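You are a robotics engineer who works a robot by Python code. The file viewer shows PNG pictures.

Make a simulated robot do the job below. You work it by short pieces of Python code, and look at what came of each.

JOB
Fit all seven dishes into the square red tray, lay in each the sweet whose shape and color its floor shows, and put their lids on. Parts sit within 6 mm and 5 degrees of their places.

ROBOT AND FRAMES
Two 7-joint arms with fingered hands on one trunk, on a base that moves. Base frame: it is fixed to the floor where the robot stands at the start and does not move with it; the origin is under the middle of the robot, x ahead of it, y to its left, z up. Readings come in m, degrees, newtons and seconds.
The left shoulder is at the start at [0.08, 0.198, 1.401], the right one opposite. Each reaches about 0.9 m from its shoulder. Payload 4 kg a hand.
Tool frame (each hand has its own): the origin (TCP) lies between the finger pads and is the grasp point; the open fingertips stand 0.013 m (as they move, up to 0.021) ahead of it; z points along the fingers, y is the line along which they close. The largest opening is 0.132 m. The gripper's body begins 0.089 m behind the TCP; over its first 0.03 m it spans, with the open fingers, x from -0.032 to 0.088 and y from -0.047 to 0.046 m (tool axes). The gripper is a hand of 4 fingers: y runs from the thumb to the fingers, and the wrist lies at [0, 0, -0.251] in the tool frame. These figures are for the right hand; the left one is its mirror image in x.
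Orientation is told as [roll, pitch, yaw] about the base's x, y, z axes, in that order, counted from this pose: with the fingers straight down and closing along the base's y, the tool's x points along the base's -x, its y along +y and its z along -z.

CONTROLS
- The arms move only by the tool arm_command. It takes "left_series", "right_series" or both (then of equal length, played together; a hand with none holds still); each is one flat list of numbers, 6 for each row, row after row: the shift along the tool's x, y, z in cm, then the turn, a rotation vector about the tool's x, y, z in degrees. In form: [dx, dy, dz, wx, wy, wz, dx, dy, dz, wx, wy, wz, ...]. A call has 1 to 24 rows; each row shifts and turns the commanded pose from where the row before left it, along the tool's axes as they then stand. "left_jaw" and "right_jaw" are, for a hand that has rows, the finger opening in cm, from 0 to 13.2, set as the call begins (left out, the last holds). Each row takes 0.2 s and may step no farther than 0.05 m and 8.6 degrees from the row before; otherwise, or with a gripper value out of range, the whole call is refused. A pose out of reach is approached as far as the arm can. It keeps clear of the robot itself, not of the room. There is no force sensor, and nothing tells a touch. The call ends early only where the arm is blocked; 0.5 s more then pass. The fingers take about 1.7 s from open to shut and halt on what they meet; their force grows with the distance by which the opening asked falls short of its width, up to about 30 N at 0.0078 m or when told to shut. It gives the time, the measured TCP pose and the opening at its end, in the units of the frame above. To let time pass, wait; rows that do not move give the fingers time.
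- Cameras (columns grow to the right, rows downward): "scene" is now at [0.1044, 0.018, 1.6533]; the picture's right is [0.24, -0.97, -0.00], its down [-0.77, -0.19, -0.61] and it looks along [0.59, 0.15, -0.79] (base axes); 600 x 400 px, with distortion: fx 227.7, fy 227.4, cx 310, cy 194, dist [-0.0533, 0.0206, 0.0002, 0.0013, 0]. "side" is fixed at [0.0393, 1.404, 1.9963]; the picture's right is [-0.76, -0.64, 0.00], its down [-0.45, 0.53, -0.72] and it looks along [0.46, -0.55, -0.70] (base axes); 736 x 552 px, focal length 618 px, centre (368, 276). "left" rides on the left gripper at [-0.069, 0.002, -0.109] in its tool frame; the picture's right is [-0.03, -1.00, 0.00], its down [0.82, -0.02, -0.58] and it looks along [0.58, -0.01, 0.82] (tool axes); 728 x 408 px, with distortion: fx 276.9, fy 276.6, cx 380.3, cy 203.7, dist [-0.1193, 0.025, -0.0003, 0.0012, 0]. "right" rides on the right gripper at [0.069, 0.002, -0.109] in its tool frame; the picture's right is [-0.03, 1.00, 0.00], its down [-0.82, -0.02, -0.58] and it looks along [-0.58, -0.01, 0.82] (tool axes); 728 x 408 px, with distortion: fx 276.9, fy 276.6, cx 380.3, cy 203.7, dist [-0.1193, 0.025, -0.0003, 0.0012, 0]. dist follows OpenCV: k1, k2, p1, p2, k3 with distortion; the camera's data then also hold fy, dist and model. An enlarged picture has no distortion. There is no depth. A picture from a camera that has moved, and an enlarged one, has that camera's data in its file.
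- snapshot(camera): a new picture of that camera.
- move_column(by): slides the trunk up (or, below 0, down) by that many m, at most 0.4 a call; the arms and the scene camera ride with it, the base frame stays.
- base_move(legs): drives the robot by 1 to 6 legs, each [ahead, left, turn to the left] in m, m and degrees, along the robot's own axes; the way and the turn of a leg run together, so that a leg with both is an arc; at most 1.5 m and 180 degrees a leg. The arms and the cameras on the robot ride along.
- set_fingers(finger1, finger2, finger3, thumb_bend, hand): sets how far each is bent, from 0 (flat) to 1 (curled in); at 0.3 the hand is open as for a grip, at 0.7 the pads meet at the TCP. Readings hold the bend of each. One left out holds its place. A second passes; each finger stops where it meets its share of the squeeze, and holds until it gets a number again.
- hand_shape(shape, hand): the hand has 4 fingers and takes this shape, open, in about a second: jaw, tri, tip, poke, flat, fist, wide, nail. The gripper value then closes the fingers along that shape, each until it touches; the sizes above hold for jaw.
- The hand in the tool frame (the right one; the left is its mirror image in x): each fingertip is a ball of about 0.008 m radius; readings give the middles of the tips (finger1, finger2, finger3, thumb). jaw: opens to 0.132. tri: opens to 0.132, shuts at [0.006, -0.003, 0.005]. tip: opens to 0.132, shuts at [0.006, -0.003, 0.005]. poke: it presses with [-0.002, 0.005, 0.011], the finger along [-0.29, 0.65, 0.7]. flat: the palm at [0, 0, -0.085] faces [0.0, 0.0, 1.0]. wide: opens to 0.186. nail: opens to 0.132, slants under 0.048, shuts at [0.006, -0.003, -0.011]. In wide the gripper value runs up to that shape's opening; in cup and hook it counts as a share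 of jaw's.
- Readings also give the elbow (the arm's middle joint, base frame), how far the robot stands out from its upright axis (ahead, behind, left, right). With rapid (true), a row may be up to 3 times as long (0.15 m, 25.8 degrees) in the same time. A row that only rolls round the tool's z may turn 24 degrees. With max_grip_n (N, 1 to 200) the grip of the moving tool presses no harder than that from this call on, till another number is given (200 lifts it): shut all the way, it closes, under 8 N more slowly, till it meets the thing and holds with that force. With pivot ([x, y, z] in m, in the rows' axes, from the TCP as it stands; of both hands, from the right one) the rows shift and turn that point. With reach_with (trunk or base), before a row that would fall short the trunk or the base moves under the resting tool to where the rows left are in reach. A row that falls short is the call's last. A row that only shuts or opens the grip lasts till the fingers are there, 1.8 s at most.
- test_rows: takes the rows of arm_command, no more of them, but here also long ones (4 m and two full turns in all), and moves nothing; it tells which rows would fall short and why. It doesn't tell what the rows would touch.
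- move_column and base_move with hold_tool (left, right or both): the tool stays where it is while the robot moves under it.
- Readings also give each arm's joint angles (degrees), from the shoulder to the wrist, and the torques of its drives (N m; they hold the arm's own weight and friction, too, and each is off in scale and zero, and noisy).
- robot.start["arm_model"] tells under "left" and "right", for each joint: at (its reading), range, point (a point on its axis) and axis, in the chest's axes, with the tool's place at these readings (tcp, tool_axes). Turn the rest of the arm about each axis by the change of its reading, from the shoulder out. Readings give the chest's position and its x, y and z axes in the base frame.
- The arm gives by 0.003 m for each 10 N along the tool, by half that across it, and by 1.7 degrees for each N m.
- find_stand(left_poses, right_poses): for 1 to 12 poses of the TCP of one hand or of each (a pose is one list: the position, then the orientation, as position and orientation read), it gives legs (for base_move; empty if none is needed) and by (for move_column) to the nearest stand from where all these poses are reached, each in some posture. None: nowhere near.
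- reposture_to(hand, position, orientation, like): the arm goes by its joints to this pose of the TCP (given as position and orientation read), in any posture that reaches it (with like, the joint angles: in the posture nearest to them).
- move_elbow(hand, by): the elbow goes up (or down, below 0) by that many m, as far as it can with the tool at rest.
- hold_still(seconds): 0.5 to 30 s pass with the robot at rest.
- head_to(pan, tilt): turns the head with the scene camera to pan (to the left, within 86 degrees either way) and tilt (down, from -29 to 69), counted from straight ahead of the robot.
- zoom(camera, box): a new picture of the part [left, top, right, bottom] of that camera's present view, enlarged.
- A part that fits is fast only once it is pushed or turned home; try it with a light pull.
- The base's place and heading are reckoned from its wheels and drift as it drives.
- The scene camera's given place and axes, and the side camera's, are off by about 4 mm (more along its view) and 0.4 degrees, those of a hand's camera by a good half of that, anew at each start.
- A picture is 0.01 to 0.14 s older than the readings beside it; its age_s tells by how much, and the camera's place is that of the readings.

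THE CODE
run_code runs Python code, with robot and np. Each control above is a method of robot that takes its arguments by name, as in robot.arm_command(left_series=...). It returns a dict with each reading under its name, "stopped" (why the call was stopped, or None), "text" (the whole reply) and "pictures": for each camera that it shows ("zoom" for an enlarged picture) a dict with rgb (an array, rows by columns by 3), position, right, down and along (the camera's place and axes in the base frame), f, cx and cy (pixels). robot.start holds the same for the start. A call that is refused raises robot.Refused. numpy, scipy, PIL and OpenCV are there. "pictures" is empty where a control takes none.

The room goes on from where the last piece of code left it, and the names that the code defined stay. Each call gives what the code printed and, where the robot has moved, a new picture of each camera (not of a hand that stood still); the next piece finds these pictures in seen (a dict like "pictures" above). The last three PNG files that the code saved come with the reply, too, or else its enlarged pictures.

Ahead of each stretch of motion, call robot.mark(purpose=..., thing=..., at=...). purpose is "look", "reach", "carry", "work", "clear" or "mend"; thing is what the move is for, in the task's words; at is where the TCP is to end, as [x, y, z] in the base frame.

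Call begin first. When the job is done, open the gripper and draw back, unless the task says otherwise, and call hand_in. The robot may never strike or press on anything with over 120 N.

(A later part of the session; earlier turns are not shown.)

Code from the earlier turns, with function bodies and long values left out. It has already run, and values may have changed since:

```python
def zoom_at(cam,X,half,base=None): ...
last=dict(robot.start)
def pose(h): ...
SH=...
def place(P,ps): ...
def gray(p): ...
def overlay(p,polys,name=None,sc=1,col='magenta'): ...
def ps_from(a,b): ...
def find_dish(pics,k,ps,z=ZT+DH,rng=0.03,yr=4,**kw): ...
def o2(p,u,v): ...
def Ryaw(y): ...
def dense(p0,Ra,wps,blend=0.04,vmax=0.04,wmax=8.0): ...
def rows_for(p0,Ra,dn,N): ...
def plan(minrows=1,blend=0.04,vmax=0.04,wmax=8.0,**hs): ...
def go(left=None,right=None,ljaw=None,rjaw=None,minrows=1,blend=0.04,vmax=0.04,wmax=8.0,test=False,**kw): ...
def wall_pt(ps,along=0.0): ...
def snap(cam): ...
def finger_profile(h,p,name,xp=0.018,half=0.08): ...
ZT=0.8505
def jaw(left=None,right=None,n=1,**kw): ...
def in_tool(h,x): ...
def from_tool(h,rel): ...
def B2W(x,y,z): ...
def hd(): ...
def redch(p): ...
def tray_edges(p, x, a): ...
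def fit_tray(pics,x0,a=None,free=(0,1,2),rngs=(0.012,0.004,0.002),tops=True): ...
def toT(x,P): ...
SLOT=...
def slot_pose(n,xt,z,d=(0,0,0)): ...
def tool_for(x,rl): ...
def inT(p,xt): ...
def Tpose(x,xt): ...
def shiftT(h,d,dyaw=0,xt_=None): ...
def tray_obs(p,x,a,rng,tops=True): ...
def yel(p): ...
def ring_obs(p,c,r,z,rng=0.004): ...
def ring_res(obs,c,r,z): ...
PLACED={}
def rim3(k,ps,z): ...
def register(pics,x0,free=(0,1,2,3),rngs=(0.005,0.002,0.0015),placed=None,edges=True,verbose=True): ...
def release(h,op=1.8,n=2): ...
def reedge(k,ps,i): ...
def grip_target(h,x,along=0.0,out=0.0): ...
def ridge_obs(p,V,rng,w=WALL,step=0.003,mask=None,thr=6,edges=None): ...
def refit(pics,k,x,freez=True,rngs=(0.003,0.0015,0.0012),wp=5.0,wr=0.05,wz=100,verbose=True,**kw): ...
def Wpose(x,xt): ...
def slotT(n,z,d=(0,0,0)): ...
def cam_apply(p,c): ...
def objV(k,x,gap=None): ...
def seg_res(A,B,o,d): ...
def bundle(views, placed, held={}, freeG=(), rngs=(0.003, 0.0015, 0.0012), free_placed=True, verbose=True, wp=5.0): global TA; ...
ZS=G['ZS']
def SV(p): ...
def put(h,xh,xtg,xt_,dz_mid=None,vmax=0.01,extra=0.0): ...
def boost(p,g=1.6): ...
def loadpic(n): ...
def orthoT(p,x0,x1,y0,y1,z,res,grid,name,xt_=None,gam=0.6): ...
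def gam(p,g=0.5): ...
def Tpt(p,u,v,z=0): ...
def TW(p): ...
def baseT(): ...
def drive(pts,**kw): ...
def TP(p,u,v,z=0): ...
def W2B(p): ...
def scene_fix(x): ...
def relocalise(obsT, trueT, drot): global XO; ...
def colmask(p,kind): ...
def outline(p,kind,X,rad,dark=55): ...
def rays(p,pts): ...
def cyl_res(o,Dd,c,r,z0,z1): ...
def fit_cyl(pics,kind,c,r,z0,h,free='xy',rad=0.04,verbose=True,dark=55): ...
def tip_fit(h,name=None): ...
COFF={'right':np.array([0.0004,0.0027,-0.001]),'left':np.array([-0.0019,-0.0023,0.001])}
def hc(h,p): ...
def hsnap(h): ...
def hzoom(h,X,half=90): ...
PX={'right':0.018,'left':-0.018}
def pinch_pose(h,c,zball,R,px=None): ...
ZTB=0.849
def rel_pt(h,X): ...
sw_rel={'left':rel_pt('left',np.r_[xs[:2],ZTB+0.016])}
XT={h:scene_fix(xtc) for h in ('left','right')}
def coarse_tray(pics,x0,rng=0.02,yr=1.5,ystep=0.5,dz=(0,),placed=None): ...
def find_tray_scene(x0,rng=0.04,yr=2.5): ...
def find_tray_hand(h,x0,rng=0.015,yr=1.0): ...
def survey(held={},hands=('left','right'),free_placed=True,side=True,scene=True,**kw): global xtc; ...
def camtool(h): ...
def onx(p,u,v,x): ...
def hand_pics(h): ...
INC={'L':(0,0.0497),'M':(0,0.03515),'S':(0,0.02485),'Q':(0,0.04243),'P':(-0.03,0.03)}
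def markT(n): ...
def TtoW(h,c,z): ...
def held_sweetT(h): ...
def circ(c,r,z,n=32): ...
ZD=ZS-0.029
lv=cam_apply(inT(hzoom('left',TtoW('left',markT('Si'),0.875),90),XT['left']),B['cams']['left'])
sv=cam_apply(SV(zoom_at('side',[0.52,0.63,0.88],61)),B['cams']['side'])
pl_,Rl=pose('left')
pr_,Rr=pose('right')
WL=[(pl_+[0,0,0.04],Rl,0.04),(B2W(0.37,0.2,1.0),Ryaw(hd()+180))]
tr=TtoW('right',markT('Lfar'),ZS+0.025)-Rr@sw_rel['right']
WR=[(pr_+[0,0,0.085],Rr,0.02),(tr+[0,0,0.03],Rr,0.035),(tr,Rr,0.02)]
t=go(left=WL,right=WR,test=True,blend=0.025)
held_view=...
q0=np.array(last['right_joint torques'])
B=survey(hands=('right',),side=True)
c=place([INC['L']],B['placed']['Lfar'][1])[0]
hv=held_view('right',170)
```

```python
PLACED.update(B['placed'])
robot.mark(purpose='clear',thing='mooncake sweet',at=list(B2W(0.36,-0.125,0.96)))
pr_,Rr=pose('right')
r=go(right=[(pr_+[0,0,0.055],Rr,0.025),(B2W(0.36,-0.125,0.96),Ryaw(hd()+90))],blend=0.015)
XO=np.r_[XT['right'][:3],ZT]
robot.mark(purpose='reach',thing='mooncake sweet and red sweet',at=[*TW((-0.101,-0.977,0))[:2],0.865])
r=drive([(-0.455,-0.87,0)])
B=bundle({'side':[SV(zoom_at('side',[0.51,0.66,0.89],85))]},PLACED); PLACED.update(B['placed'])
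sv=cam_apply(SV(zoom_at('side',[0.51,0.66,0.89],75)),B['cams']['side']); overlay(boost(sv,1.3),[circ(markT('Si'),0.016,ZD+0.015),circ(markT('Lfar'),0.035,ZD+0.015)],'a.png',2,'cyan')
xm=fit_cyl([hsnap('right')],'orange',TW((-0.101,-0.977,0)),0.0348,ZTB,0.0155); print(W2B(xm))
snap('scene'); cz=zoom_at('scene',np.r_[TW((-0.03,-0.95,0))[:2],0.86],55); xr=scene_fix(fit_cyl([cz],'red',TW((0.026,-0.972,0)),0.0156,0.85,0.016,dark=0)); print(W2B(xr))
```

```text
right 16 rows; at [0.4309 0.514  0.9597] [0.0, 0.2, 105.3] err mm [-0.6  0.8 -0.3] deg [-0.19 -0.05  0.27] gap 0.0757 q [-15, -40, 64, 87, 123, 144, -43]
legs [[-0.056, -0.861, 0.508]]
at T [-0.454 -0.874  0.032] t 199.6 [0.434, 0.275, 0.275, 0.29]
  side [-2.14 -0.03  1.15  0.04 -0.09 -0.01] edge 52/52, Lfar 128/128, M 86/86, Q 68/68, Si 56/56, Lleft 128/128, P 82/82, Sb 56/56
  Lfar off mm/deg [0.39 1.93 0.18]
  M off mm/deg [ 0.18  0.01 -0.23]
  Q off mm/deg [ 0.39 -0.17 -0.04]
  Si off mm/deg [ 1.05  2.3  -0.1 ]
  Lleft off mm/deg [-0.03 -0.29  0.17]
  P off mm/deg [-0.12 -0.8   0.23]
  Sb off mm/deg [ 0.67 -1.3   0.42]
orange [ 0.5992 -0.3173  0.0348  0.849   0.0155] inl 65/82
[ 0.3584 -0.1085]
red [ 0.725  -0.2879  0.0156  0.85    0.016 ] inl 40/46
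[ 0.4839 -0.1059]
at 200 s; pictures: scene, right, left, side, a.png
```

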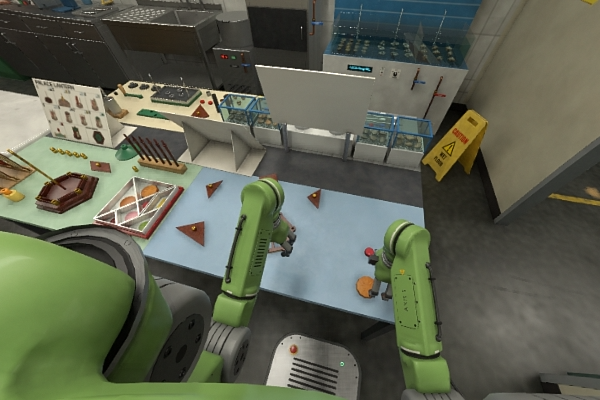

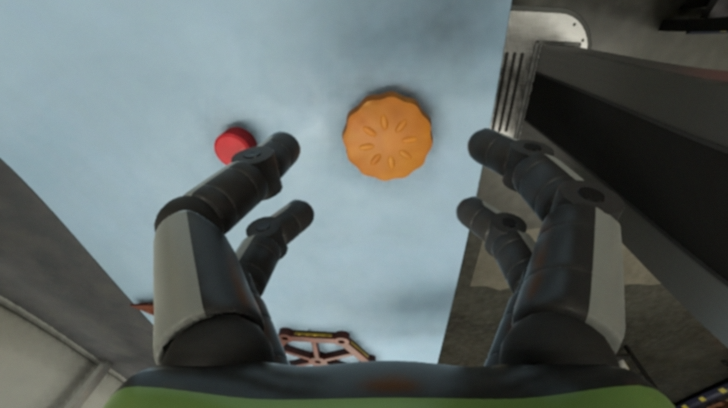

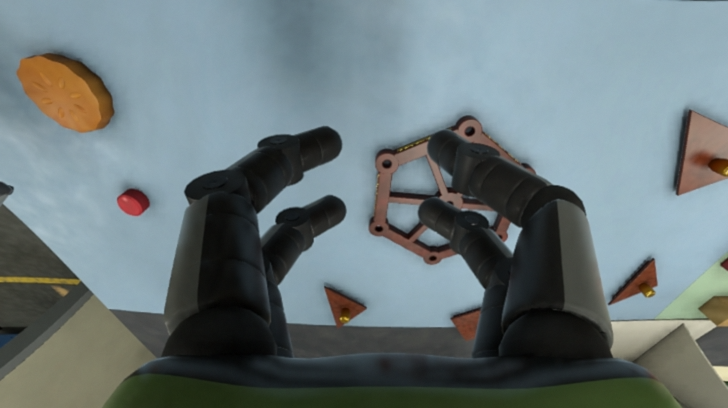

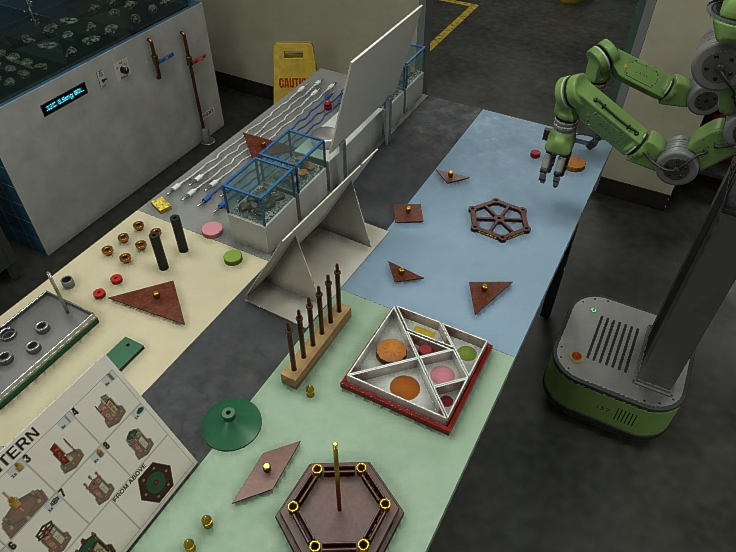

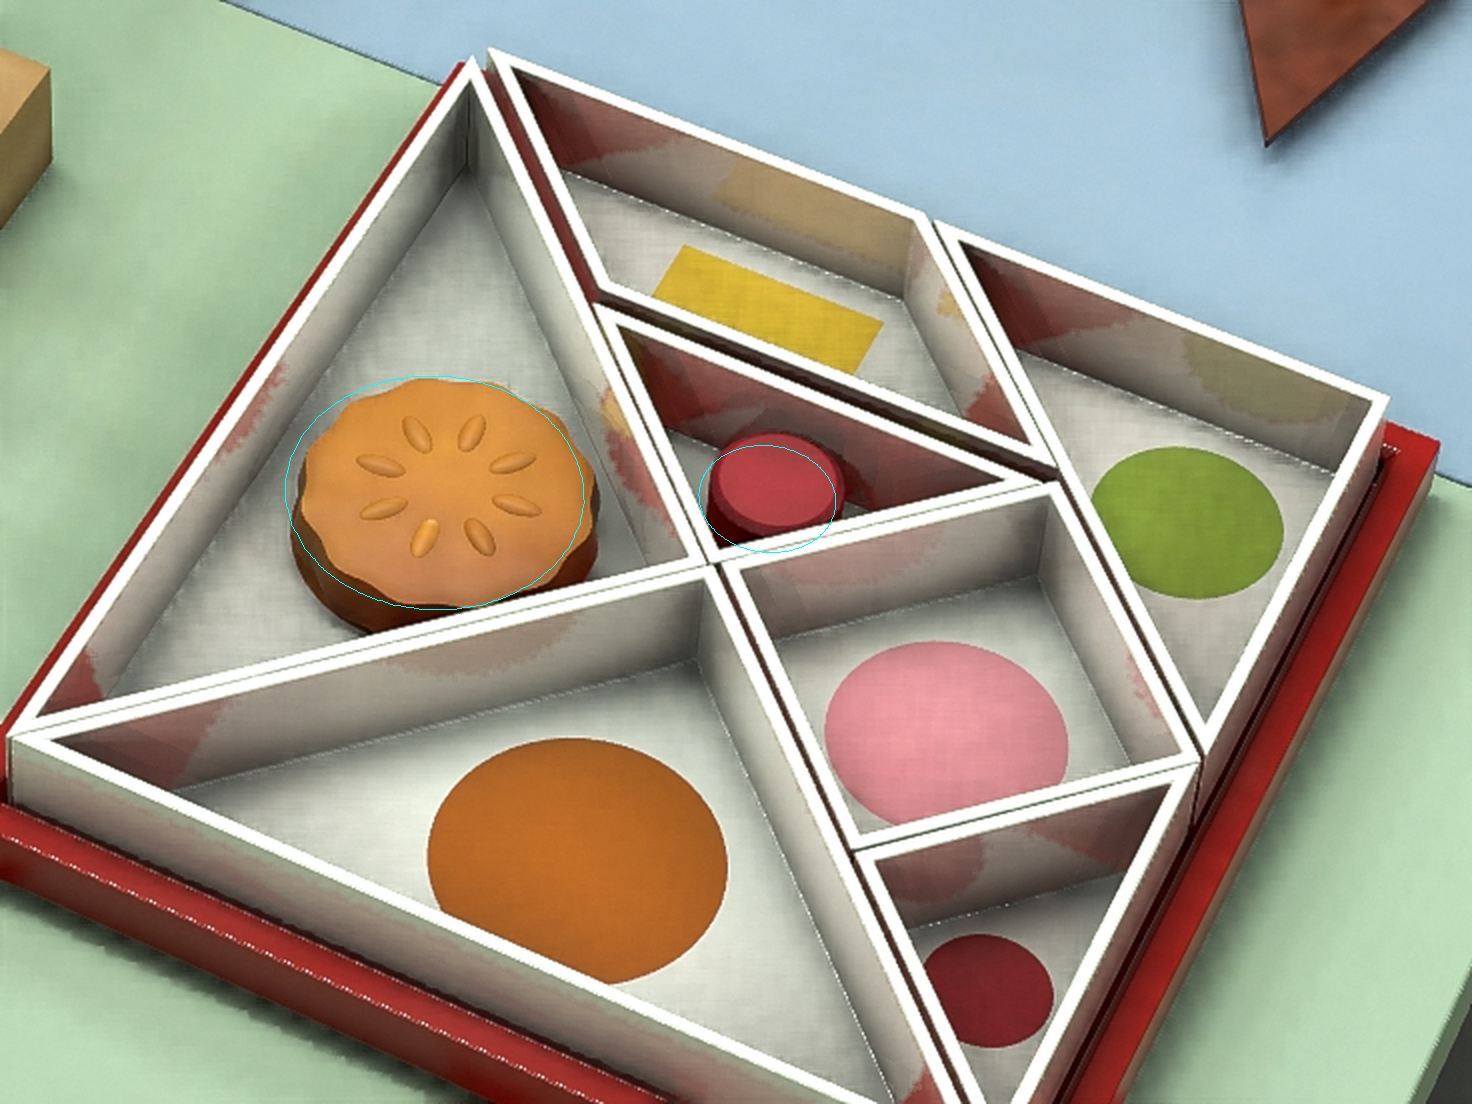

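```python
def pick_round(h,kind,x,r,hgt,close,R=None,zb=0.8603,half=130,opening=None,tol=0.0012):
    R=Ryaw(last[h+'_orientation'][2]) if R is None else R; kw={h[0]+'jaw':opening} if opening else {}
    x=fit_cyl([hzoom(h,np.r_[x[:2],0.86],half)],kind,x,r,ZTB,hgt)
    rr=go(**{h:[pinch_pose(h,x,0.882,R)+(0.025,),pinch_pose(h,x,zb,R)+(0.014,)]},blend=0.005,**kw); assert not rr.get('stopped')
    x=fit_cyl([hzoom(h,np.r_[x[:2],0.86],half)],kind,x,r,ZTB,hgt); d=rel_pt(h,np.r_[x[:2],ZTB+hgt]); print('rel',d)
    if abs(d[0]-PX[h])>tol:
        p,Rn=pose(h); go(**{h:[(p+Rn@[d[0]-PX[h],d[1],0],Rn)]})
    jaw(**{h:close},n=1)
    x=fit_cyl([hzoom(h,np.r_[x[:2],0.86],half)],kind,x,r,ZTB,hgt); sw_rel[h]=rel_pt(h,np.r_[x[:2],ZTB+hgt]); print('held at',sw_rel[h])
pick_round('right','orange',xm,0.0348,0.0155,6.5,opening=8.6)
```

```text
orange [ 0.599  -0.3169  0.0348  0.849   0.0155] inl 163/179
right 7 rows; at [ 0.5938 -0.3014  0.8645] [0.0, 0.0, 105.9] err mm [-0.3 -1.8 -0.8] deg [0. 0. 0.] gap 0.0835 q [-21, -30, 43, 86, 137, 124, -22]
orange [ 0.598  -0.3154  0.0348  0.849   0.0155] inl 217/263
rel [ 0.0146 -0.0002  0.    ]
right 1 rows; at [ 0.5941 -0.2982  0.8656] [0.0, 0.0, 105.9] err mm [ 1.  -0.1  1.1] deg [0. 0. 0.] gap 0.0835 q [-22, -29, 43, 86, 137, 124, -22]
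right gap 0.0559 bend [0.52, 0.64, 0.63, 0.5] tips [[17.6, 38.9, 4.7], [-18.8, 20.0, 2.1], [-17.6, -21.9, 3.3], [19.5, -41.5, 4.8]] [0.5941, -0.2983, 0.8658] [0.0, 0.0, 105.9]
orange [ 0.6009 -0.3167  0.0348  0.849   0.0155] inl 130/135
held at [ 0.0195 -0.0015  0.0013]
at 204 s; pictures: scene, right, side, 477_zoom.png, 480_zoom.png, 484_zoom.png
```

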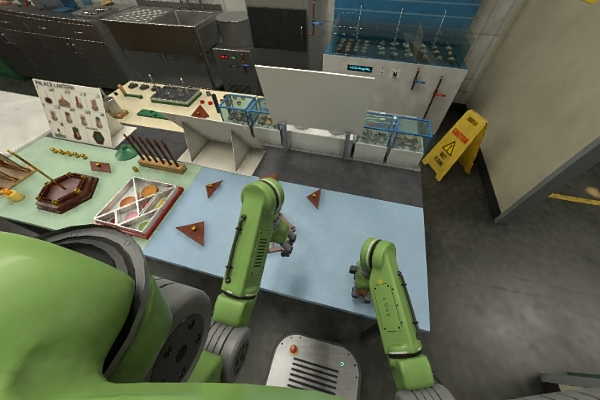

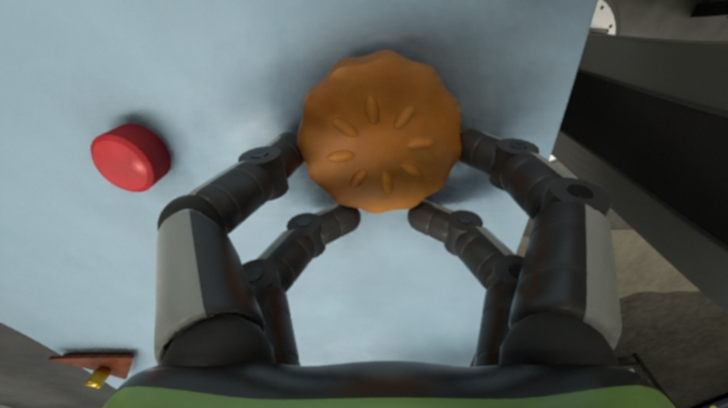

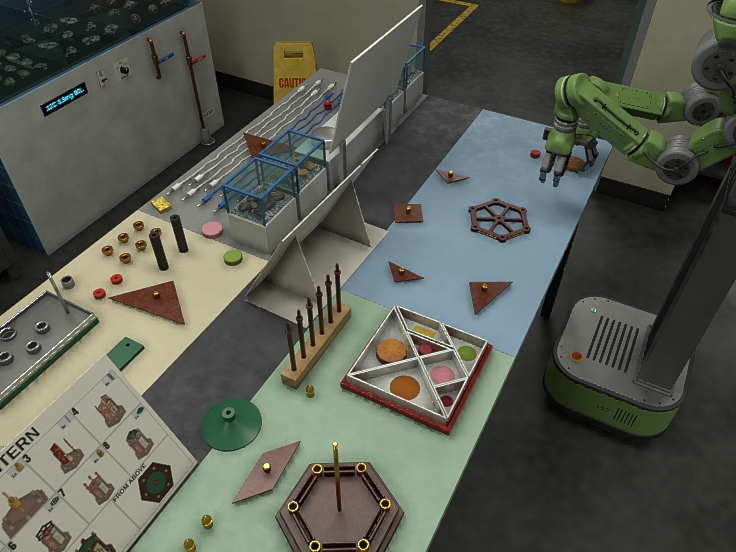

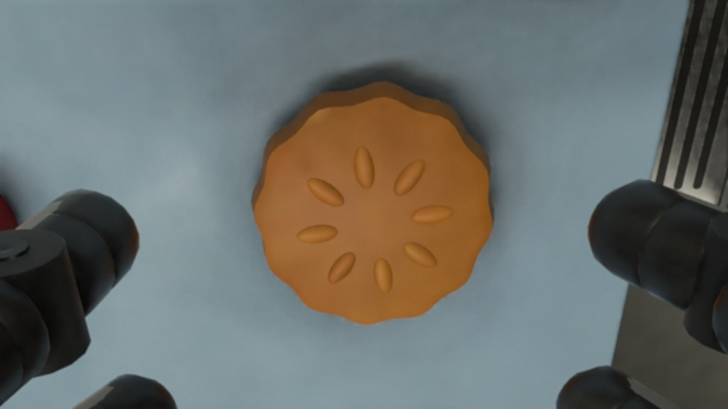

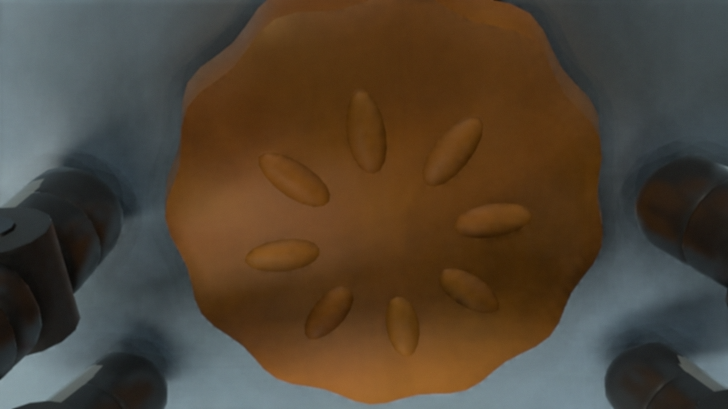

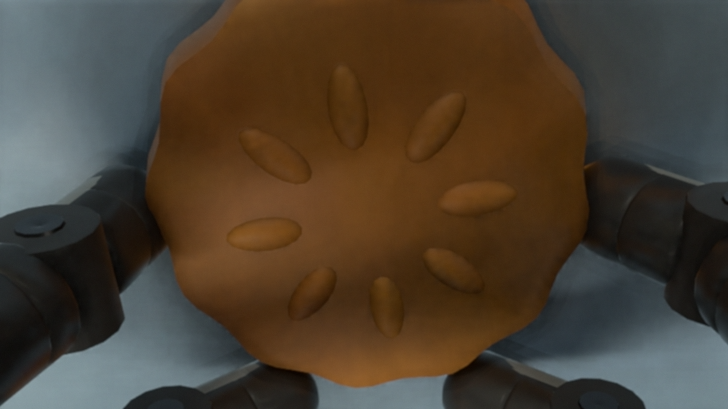

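```python
pr_,Rr=pose('right'); Rl=Ryaw(hd()+180); pl_,_=pose('left'); pp=pinch_pose('left',xr,0.90,Rl)
WR=[(pr_+[0,0,0.06],Rr,0.02),(B2W(0.42,-0.28,0.97),Rr,0.035)]
WL=[(pl_+(pp[0]-pl_)*0.2,Rl,0.015),(pp[0]+[0,0,0.03],Rl),pp+(0.025,)]
t=go(left=WL,right=WR,test=True,blend=0.025)
if 'every row' in t['text']:
    robot.mark(purpose='reach',thing='red sweet',at=list(pp[0]-[0,0,0.04]))
    r=go(left=WL,right=WR,ljaw=4.6,blend=0.025)
    p,R=pose('right'); X=p+R@sw_rel['right']; fit_cyl([hzoom('right',X,150)],'orange',X,0.0348,X[2]-0.0155,0.0155,'xyz'); print(X)
    pick_round('left','red',xr,0.0158,0.016,2.8,half=110,tol=0.002)
```

```text
15 rows; every row is in reach
left fingertips at the last pose, as now bent (base frame): [[0.727, -0.305, 0.9], [0.762, -0.296, 0.9], [0.748, -0.245, 0.9], [0.713, -0.253, 0.899]]
right fingertips at the last pose, as now bent (base frame): [[0.673, -0.493, 0.965], [0.681, -0.453, 0.968], [0.721, -0.442, 0.967], [0.751, -0.472, 0.965]]
left 15 rows; at [ 0.7363 -0.2742  0.9058] [0.0, 0.0, -164.4] err mm [-0.5  2.1  0.8] deg [0.   0.   0.03] gap 0.0452 q [-35, 24, 18, 55, 139, 120, 84]
right 15 rows; at [ 0.7042 -0.465   0.9694] [0.0, -0.1, 105.9] err mm [-2.4  1.7 -0.6] deg [ 0.1   0.03 -0.  ] gap 0.0629 q [13, -29, 67, 73, 124, 143, -70]
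orange [ 0.7119 -0.4846  0.0348  0.9529  0.0155] inl 178/255
[ 0.711  -0.4834  0.9681]
red [ 0.7222 -0.2795  0.0158  0.849   0.016 ] inl 94/94
left 4 rows; at [ 0.7398 -0.2746  0.8646] [-0.1, -0.1, -164.5] err mm [ 0.3  0.1 -0.7] deg [ 0.07  0.12 -0.1 ] gap 0.0452 q [-35, 28, 12, 50, 144, 110, 90]
red [ 0.7229 -0.2803  0.0158  0.849   0.016 ] inl 103/103
rel [-0.0178  0.0009 -0.0004]
left gap 0.0275 bend [0.61, 0.64, 0.65, 0.62] tips [[-18.2, 23.1, 5.2], [18.2, 17.4, 3.9], [18.7, -18.5, 4.2], [-18.6, -20.2, 5.1]] [0.7399, -0.2747, 0.8647] [-0.1, 0.0, -164.5]
red [ 0.7232 -0.2816  0.0158  0.849   0.016 ] inl 85/85
held at [-0.0179  0.0022 -0.0003]
at 211 s; pictures: scene, right, left, side, 491_zoom.png, 494_zoom.png, 497_zoom.png
```

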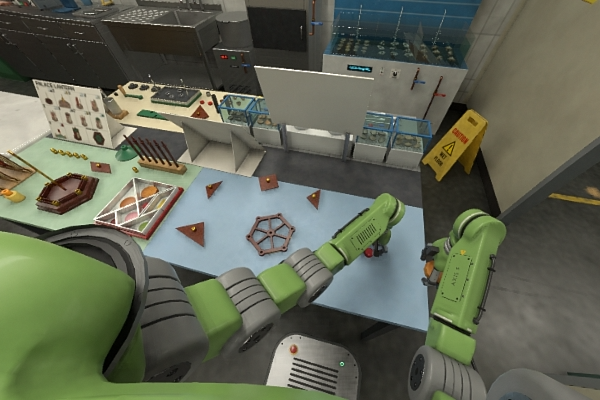

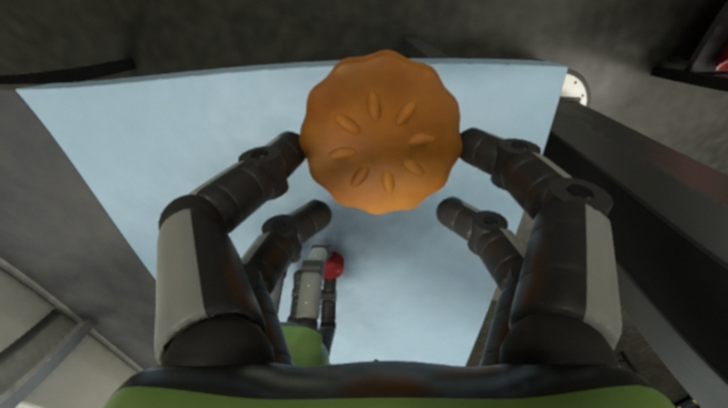

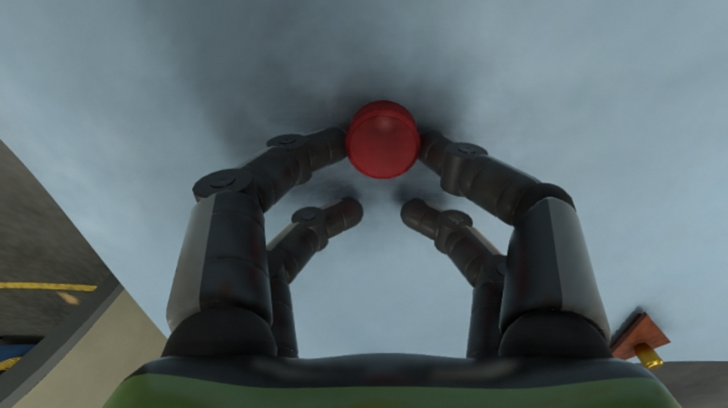

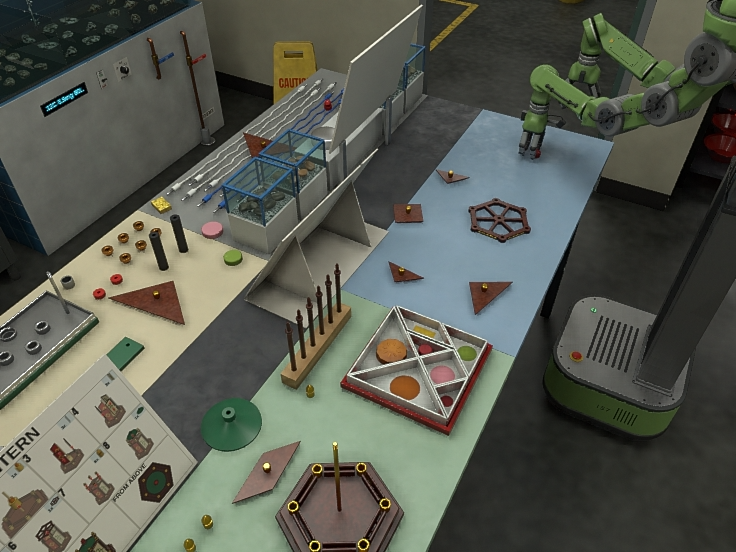

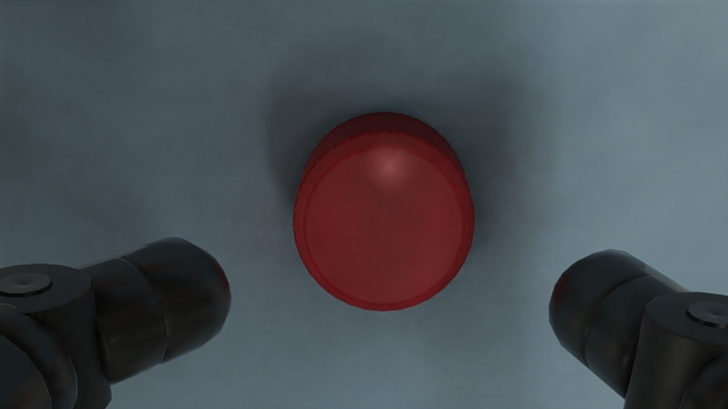

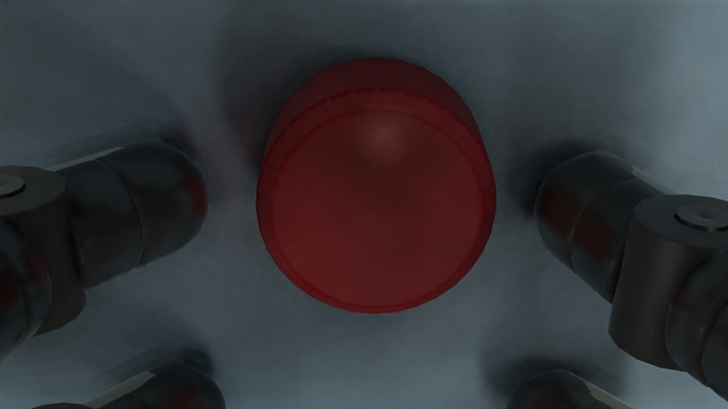

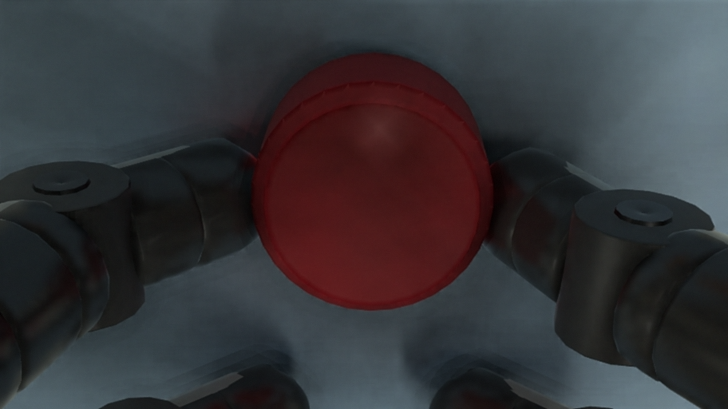

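```python
print(SH, INC, SLOT, PX, COFF, ZS, ZD)
print(baseT(), pose('left'), last['left_orientation'], last['right_orientation'], hd())
```

```text
{'L': array([[-0.12,  0.  ],
       [ 0.12,  0.  ],
       [ 0.  ,  0.12]]), 'M': array([[-0.0849,  0.    ],
       [ 0.0849,  0.    ],
       [ 0.    ,  0.0849]]), 'S': array([[-0.06,  0.  ],
       [ 0.06,  0.  ],
       [ 0.  ,  0.06]]), 'Q': array([[-0.0424,  0.    ],
       [ 0.0424,  0.    ],
       [ 0.0424,  0.0849],
       [-0.0424,  0.0849]]), 'P': array([[-0.06,  0.  ],
       [ 0.06,  0.  ],
       [ 0.  ,  0.06],
       [-0.12,  0.06]])} {'L': (0, 0.0497), 'M': (0, 0.03515), 'S': (0, 0.02485), 'Q': (0, 0.04243), 'P': (-0.03, 0.03)} {'Lfar': ('L', (0.12, 0, 90)), 'Lleft': ('L', (0, 0.12, 180)), 'M': ('M', (-0.06, -0.06, 135)), 'Sb': ('S', (-0.12, 0.06, -90)), 'Si': ('S', (0, -0.06, 0)), 'Q': ('Q', (-0.03, 0.03, 135)), 'P': ('P', (0.06, -0.12, 0))} {'right': 0.018, 'left': -0.018} {'right': array([ 0.0004,  0.0027, -0.001 ]), 'left': array([-0.0019, -0.0023,  0.001 ])} 0.8894247707779589 0.8604247707779589
[-0.4512 -0.8772  0.0268] (array([ 0.7399, -0.2747,  0.8647]), array([[ 0.9636,  0.2672, -0.0005],
       [ 0.2672, -0.9636,  0.0017],
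       [ 0.    , -0.0017, -1.    ]])) [-0.1, 0.0, -164.5] [0.0, -0.1, 105.9] 15.569195828994266
at 211 s; pictures: none, as the robot has not moved
```

```python
robot.mark(purpose='carry',thing='red sweet and mooncake to the tray',at=[float(v) for v in np.r_[XO[:2],0.97]])
p,R=pose('left')
go(left=[(p+[0,0,0.05],R,0.02),(B2W(0.33,0.10,0.97),R)])
x=fit_cyl([hzoom('left',pose('left')[0]+R@sw_rel['left'],130)],'red',pose('left')[0]+R@sw_rel['left'],0.016,(pose('left')[0]+R@sw_rel['left'])[2]-0.016,0.016)
print(last['left_finger_gap'],last['right_finger_gap'])
drive([(-0.40,0,0)])
xtc=find_tray_scene(XO); print(xtc, XO)
```

```text
left 12 rows; at [ 0.5206 -0.1263  0.9694] [0.0, -0.1, -164.5] err mm [ 0.7  0.5 -0.6] deg [-0.12  0.07  0.  ] gap 0.0276 q [-22, -38, 56, 98, 115, 154, 47]
red [ 0.5018 -0.133   0.016   0.9537  0.016 ] inl 158/158
0.0276 0.0629
legs [[0.053, 0.875, -0.027]]
at T [-0.389 -0.02  -0.3  ] t 219.1 [0.493, 0.275, 0.307, 0.373]
reg [ 0.4416  0.6399 15.7252  0.8555] {'edge': (10, 69), 'ring': (1, 4), 'Lfar': (81, 86), 'M': (73, 73), 'Q': (56, 56), 'Si': (51, 52), 'Lleft': (41, 43), 'P': (55, 55), 'Sb': (54, 54)}
[ 0.4416  0.6399 15.7252  0.8555] [ 0.4285  0.6543 15.5424  0.8505]
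at 219 s; pictures: scene, right, left, side, 501_zoom.png, 504_zoom.png
```

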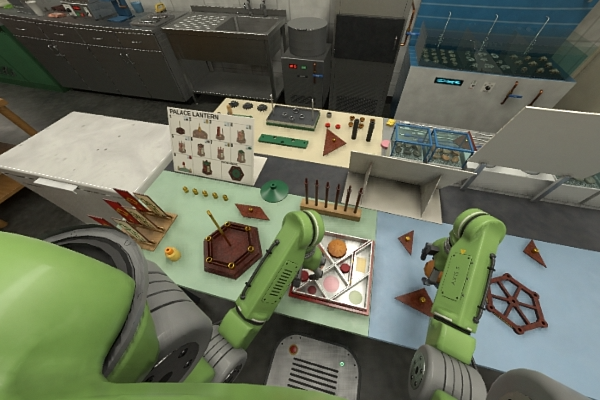

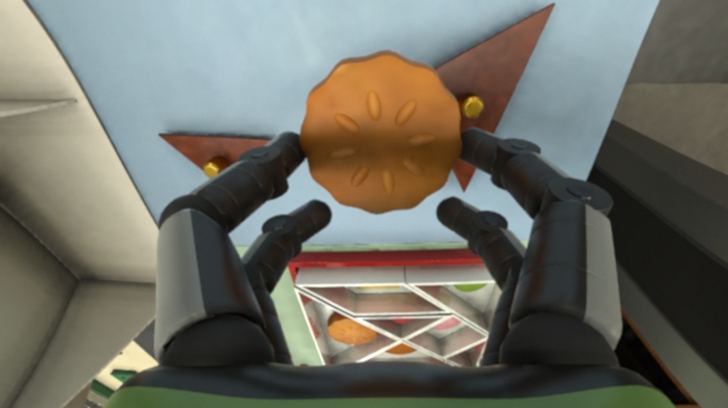

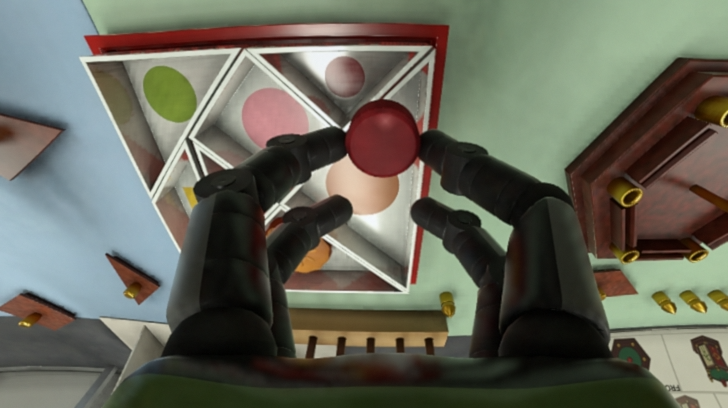

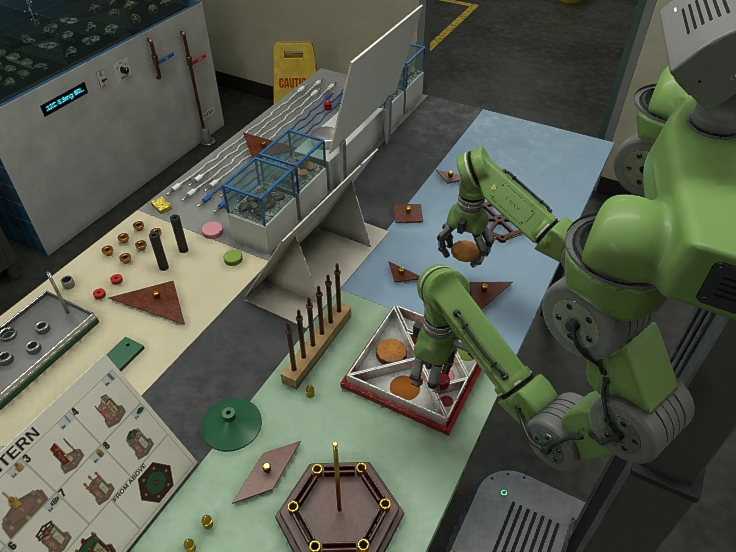

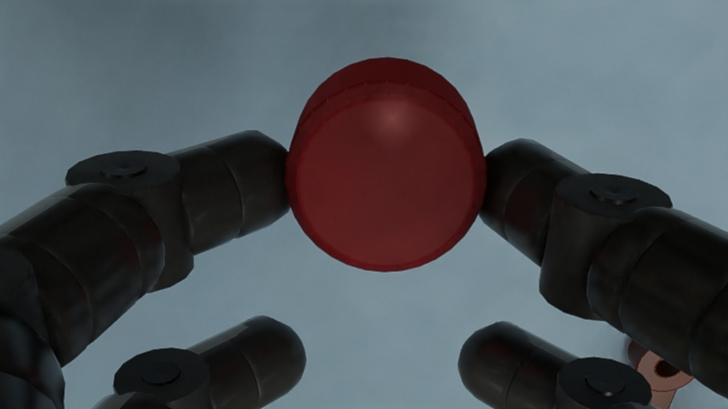

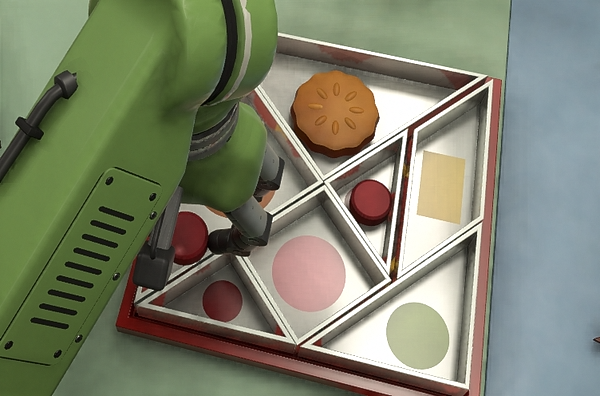

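```python
XT['left']=find_tray_hand('left',scene_fix(xtc)); print(XT['left'])
B=survey(hands=('left',))
print('held',held_sweetT('left'),B['cams']['left'], markT('Sb'))
pv=held_view('left',160)
hs=held_sweetT('left')+B['cams']['left'][:3]
overlay(pv,[circ(hs,0.016,hs[2]),circ(markT('Sb'),0.016,ZD)]+[B['V'][n] for n in PLACED],'a.png')
print(last['left_fingertips'],last['left_bend'])
```

```text
reg [ 0.4393  0.6495 16.0573  0.8524] {'edge': (50, 50), 'ring': (0, 0), 'Lfar': (62, 69), 'M': (97, 97), 'Q': (47, 47), 'Si': (25, 26), 'Lleft': (98, 98), 'P': (58, 58), 'Sb': (65, 65)}
[ 0.4393  0.6495 16.0573  0.8524]
  side [-1.11 -0.51  1.94  0.07 -0.02  0.02] edge 54/54, Lfar 123/123, M 27/27, Q 32/34, Si 11/11, Lleft 111/111, P 34/34, Sb 47/48
  scene [-2.31 -3.42 -4.27  0.24 -0.26  0.04] edge 62/62, ring 2/6, Lfar 88/88, M 63/63, Q 58/59, Si 51/52, Lleft 37/40, P 58/58, Sb 54/54
  left [-0.33  1.23 -1.43 -0.32 -0.21  0.01] edge 49/50, Lfar 68/68, M 96/96, Q 47/49, Si 26/26, Lleft 98/100, P 57/57, Sb 67/67
  Lfar off mm/deg [0.47 2.26 0.18]
  M off mm/deg [ 0.36  0.27 -0.18]
  Q off mm/deg [0.34 0.05 0.06]
  Si off mm/deg [ 1.13  2.64 -0.03]
  Lleft off mm/deg [-0.06 -0.05  0.21]
  P off mm/deg [ 0.03 -0.42  0.36]
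  Sb off mm/deg [ 0.79 -1.26  0.41]
held [-0.0847  0.0851  0.9684] [-0.0003  0.0012 -0.0014 -0.3184 -0.2137  0.0107] [-0.0945  0.0589]
[[-0.018, 0.0228, 0.0057], [0.0174, 0.0228, 0.0045], [0.0183, -0.0218, 0.0053], [-0.0176, -0.0214, 0.0063]] [0.61, 0.61, 0.61, 0.62]
at 219 s; pictures: a.png
```

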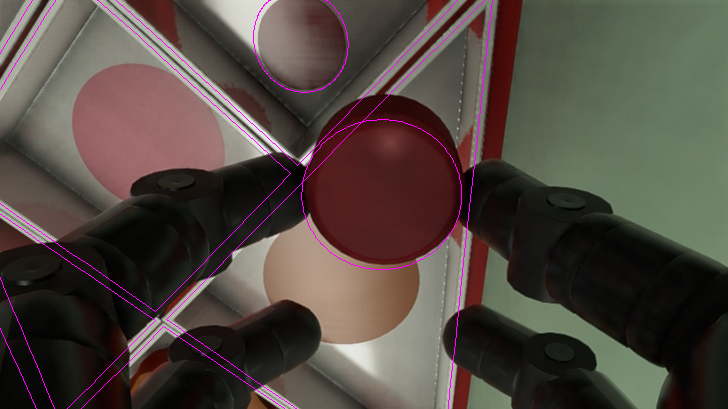

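```python
PLACED=B['placed']
h='left'; m=markT('Sb'); cb=B['cams'][h][:3]
R=Ryaw(XT[h][2]+180)
def sweet_pose(h,m,ztop,R,cb):
    X=TtoW(h,np.array(m[:2])-cb[:2],ztop-cb[2]); return X-R@sw_rel[h],R
ztop=ZS+0.0100+0.0057
pt=sweet_pose(h,m,ztop,R,cb); print(pt[0], XT[h][3])
robot.mark(purpose='carry',thing='red sweet into the near small dish',at=[float(v) for v in pt[0]])
go(left=[(pt[0]+[0,0,0.025],R,0.03),(pt[0],R,0.015)],blend=0.01)
B=survey(hands=('left',),scene=False)
hs=held_sweetT('left')+B['cams']['left'][:3]; print('held',hs,markT('Sb'))
pv=held_view('left',160)
x=fit_cyl([pv],'red',hs,0.016,hs[2]-0.016,0.016)
overlay(pv,[circ(x,0.016,hs[2]),circ(markT('Sb'),0.016,ZD)]+[B['V'][n] for n in PLACED],'a.png')
```

```text
[0.3496 0.686  0.9082] 0.8524485930341847
left 5 rows; at [0.3504 0.6871 0.9068] [-0.1, -0.1, -164.1] err mm [ 0.8  1.1 -1.4] deg [ 0.07  0.12 -0.16] gap 0.0276 q [-28, -31, 40, 99, 128, 137, 66]
  side [-1.69  0.36  1.66  0.04 -0.06 -0.  ] edge 55/55, Lfar 128/128, M 12/12, Q 13/15, Si 28/28, Lleft 110/110, P 49/51, Sb 34/35
  left [ 0.    0.69 -0.54 -0.27 -0.07 -0.09] edge 6/6, Lfar 68/68, M 83/83, Q 52/52, Si 4/4, Lleft 108/111, P 16/16, Sb 63/63
  Lfar off mm/deg [0.42 1.92 0.19]
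  M off mm/deg [ 0.16  0.23 -0.16]
  Q off mm/deg [ 0.34 -0.14 -0.02]
  Si off mm/deg [ 1.01  2.34 -0.11]
  Lleft off mm/deg [-0.02 -0.22  0.19]
  P off mm/deg [-0.16 -0.78  0.21]
  Sb off mm/deg [ 0.6  -1.46  0.46]
held [-0.0936  0.0601  0.9053] [-0.0944  0.0589]
red [-0.1035  0.0638  0.016   0.8893  0.016 ] inl 35/660
at 220 s; pictures: scene, left, side, a.png
```

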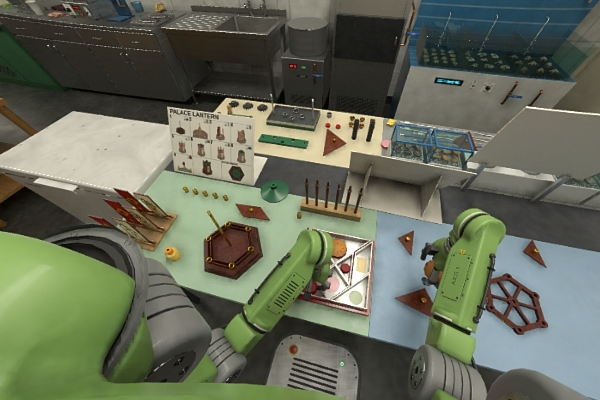

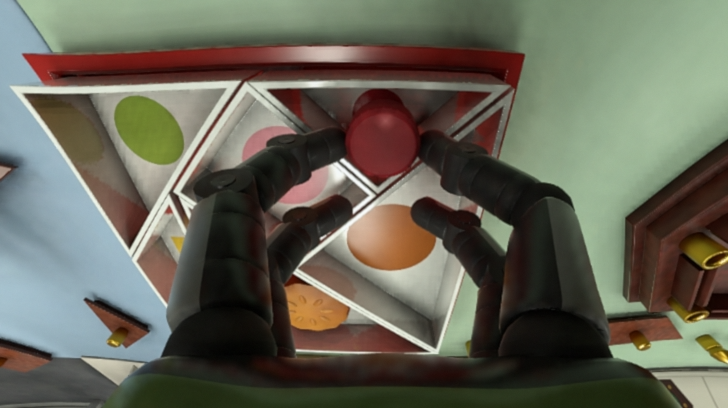

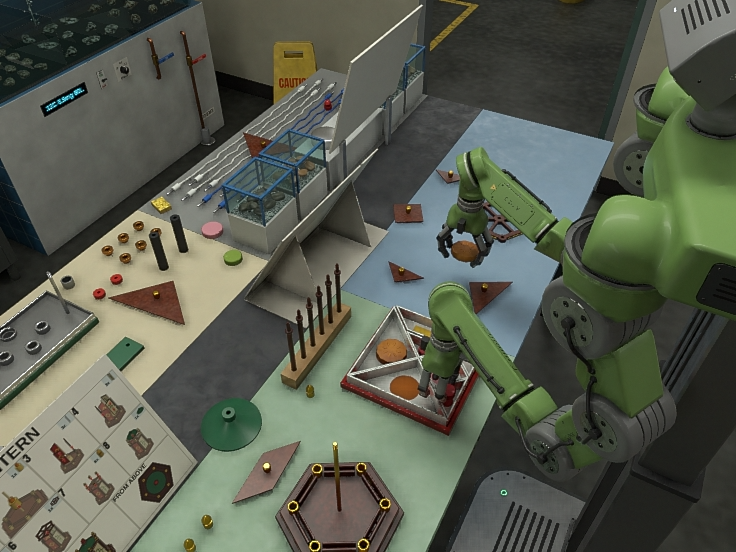

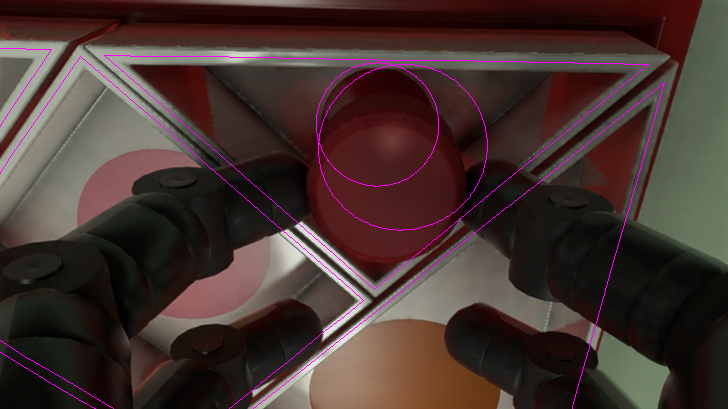

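```python
pv2=dict(pv); pv2['rgb']=(255*(pv['rgb']/255.)**0.6).astype(np.uint8)
overlay(pv2,[circ(hs,0.016,hs[2]-0.001),circ(hs,0.016,hs[2]-0.016)],'a.png',sc=2,col='cyan')
```

```text
at 220 s; pictures: a.png
```

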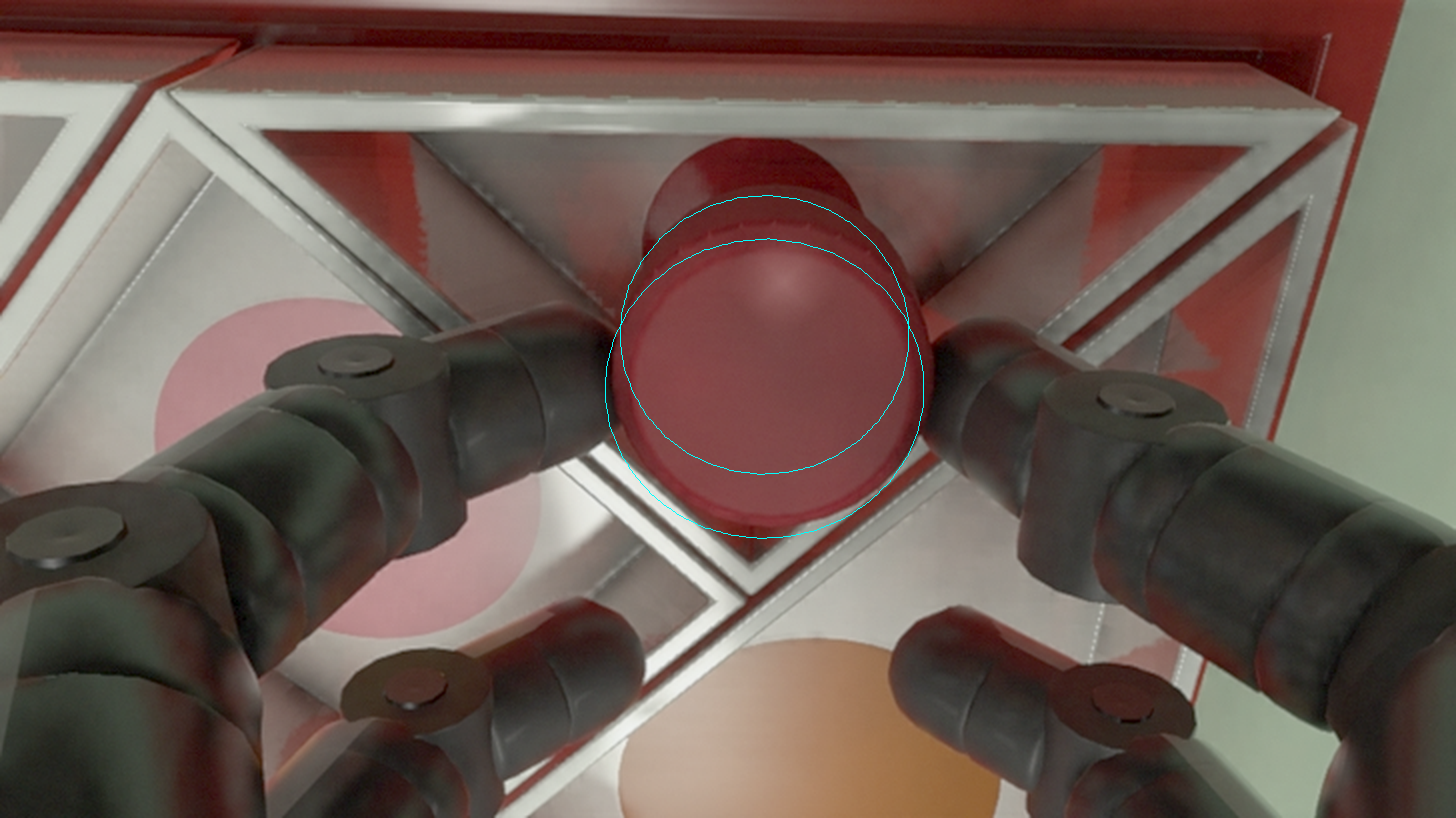

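```python
p,R=shiftT('left',(0.0003,-0.0018,0),0,XT['left'])
go(left=[(p,R)])
robot.mark(purpose='clear',thing='red sweet',at=[float(v) for v in p])
release('left',3.5,n=3)
pv=held_view('left',160); pv2=dict(pv); pv2['rgb']=(255*(pv['rgb']/255.)**0.6).astype(np.uint8)
m=markT('Sb')
overlay(pv2,[circ(m,0.016,ZD+0.0155),circ(m,0.016,ZD)],'a.png',sc=2,col='cyan')
```

```text
left 1 rows; at [0.3509 0.6852 0.9079] [-0.1, 0.0, -164.1] err mm [-0.3 -0.3  1.1] deg [ 0.03 -0.1  -0.  ] gap 0.0276 q [-28, -31, 40, 99, 128, 137, 66]
released 0.0335
at 222 s; pictures: scene, left, side, a.png
```

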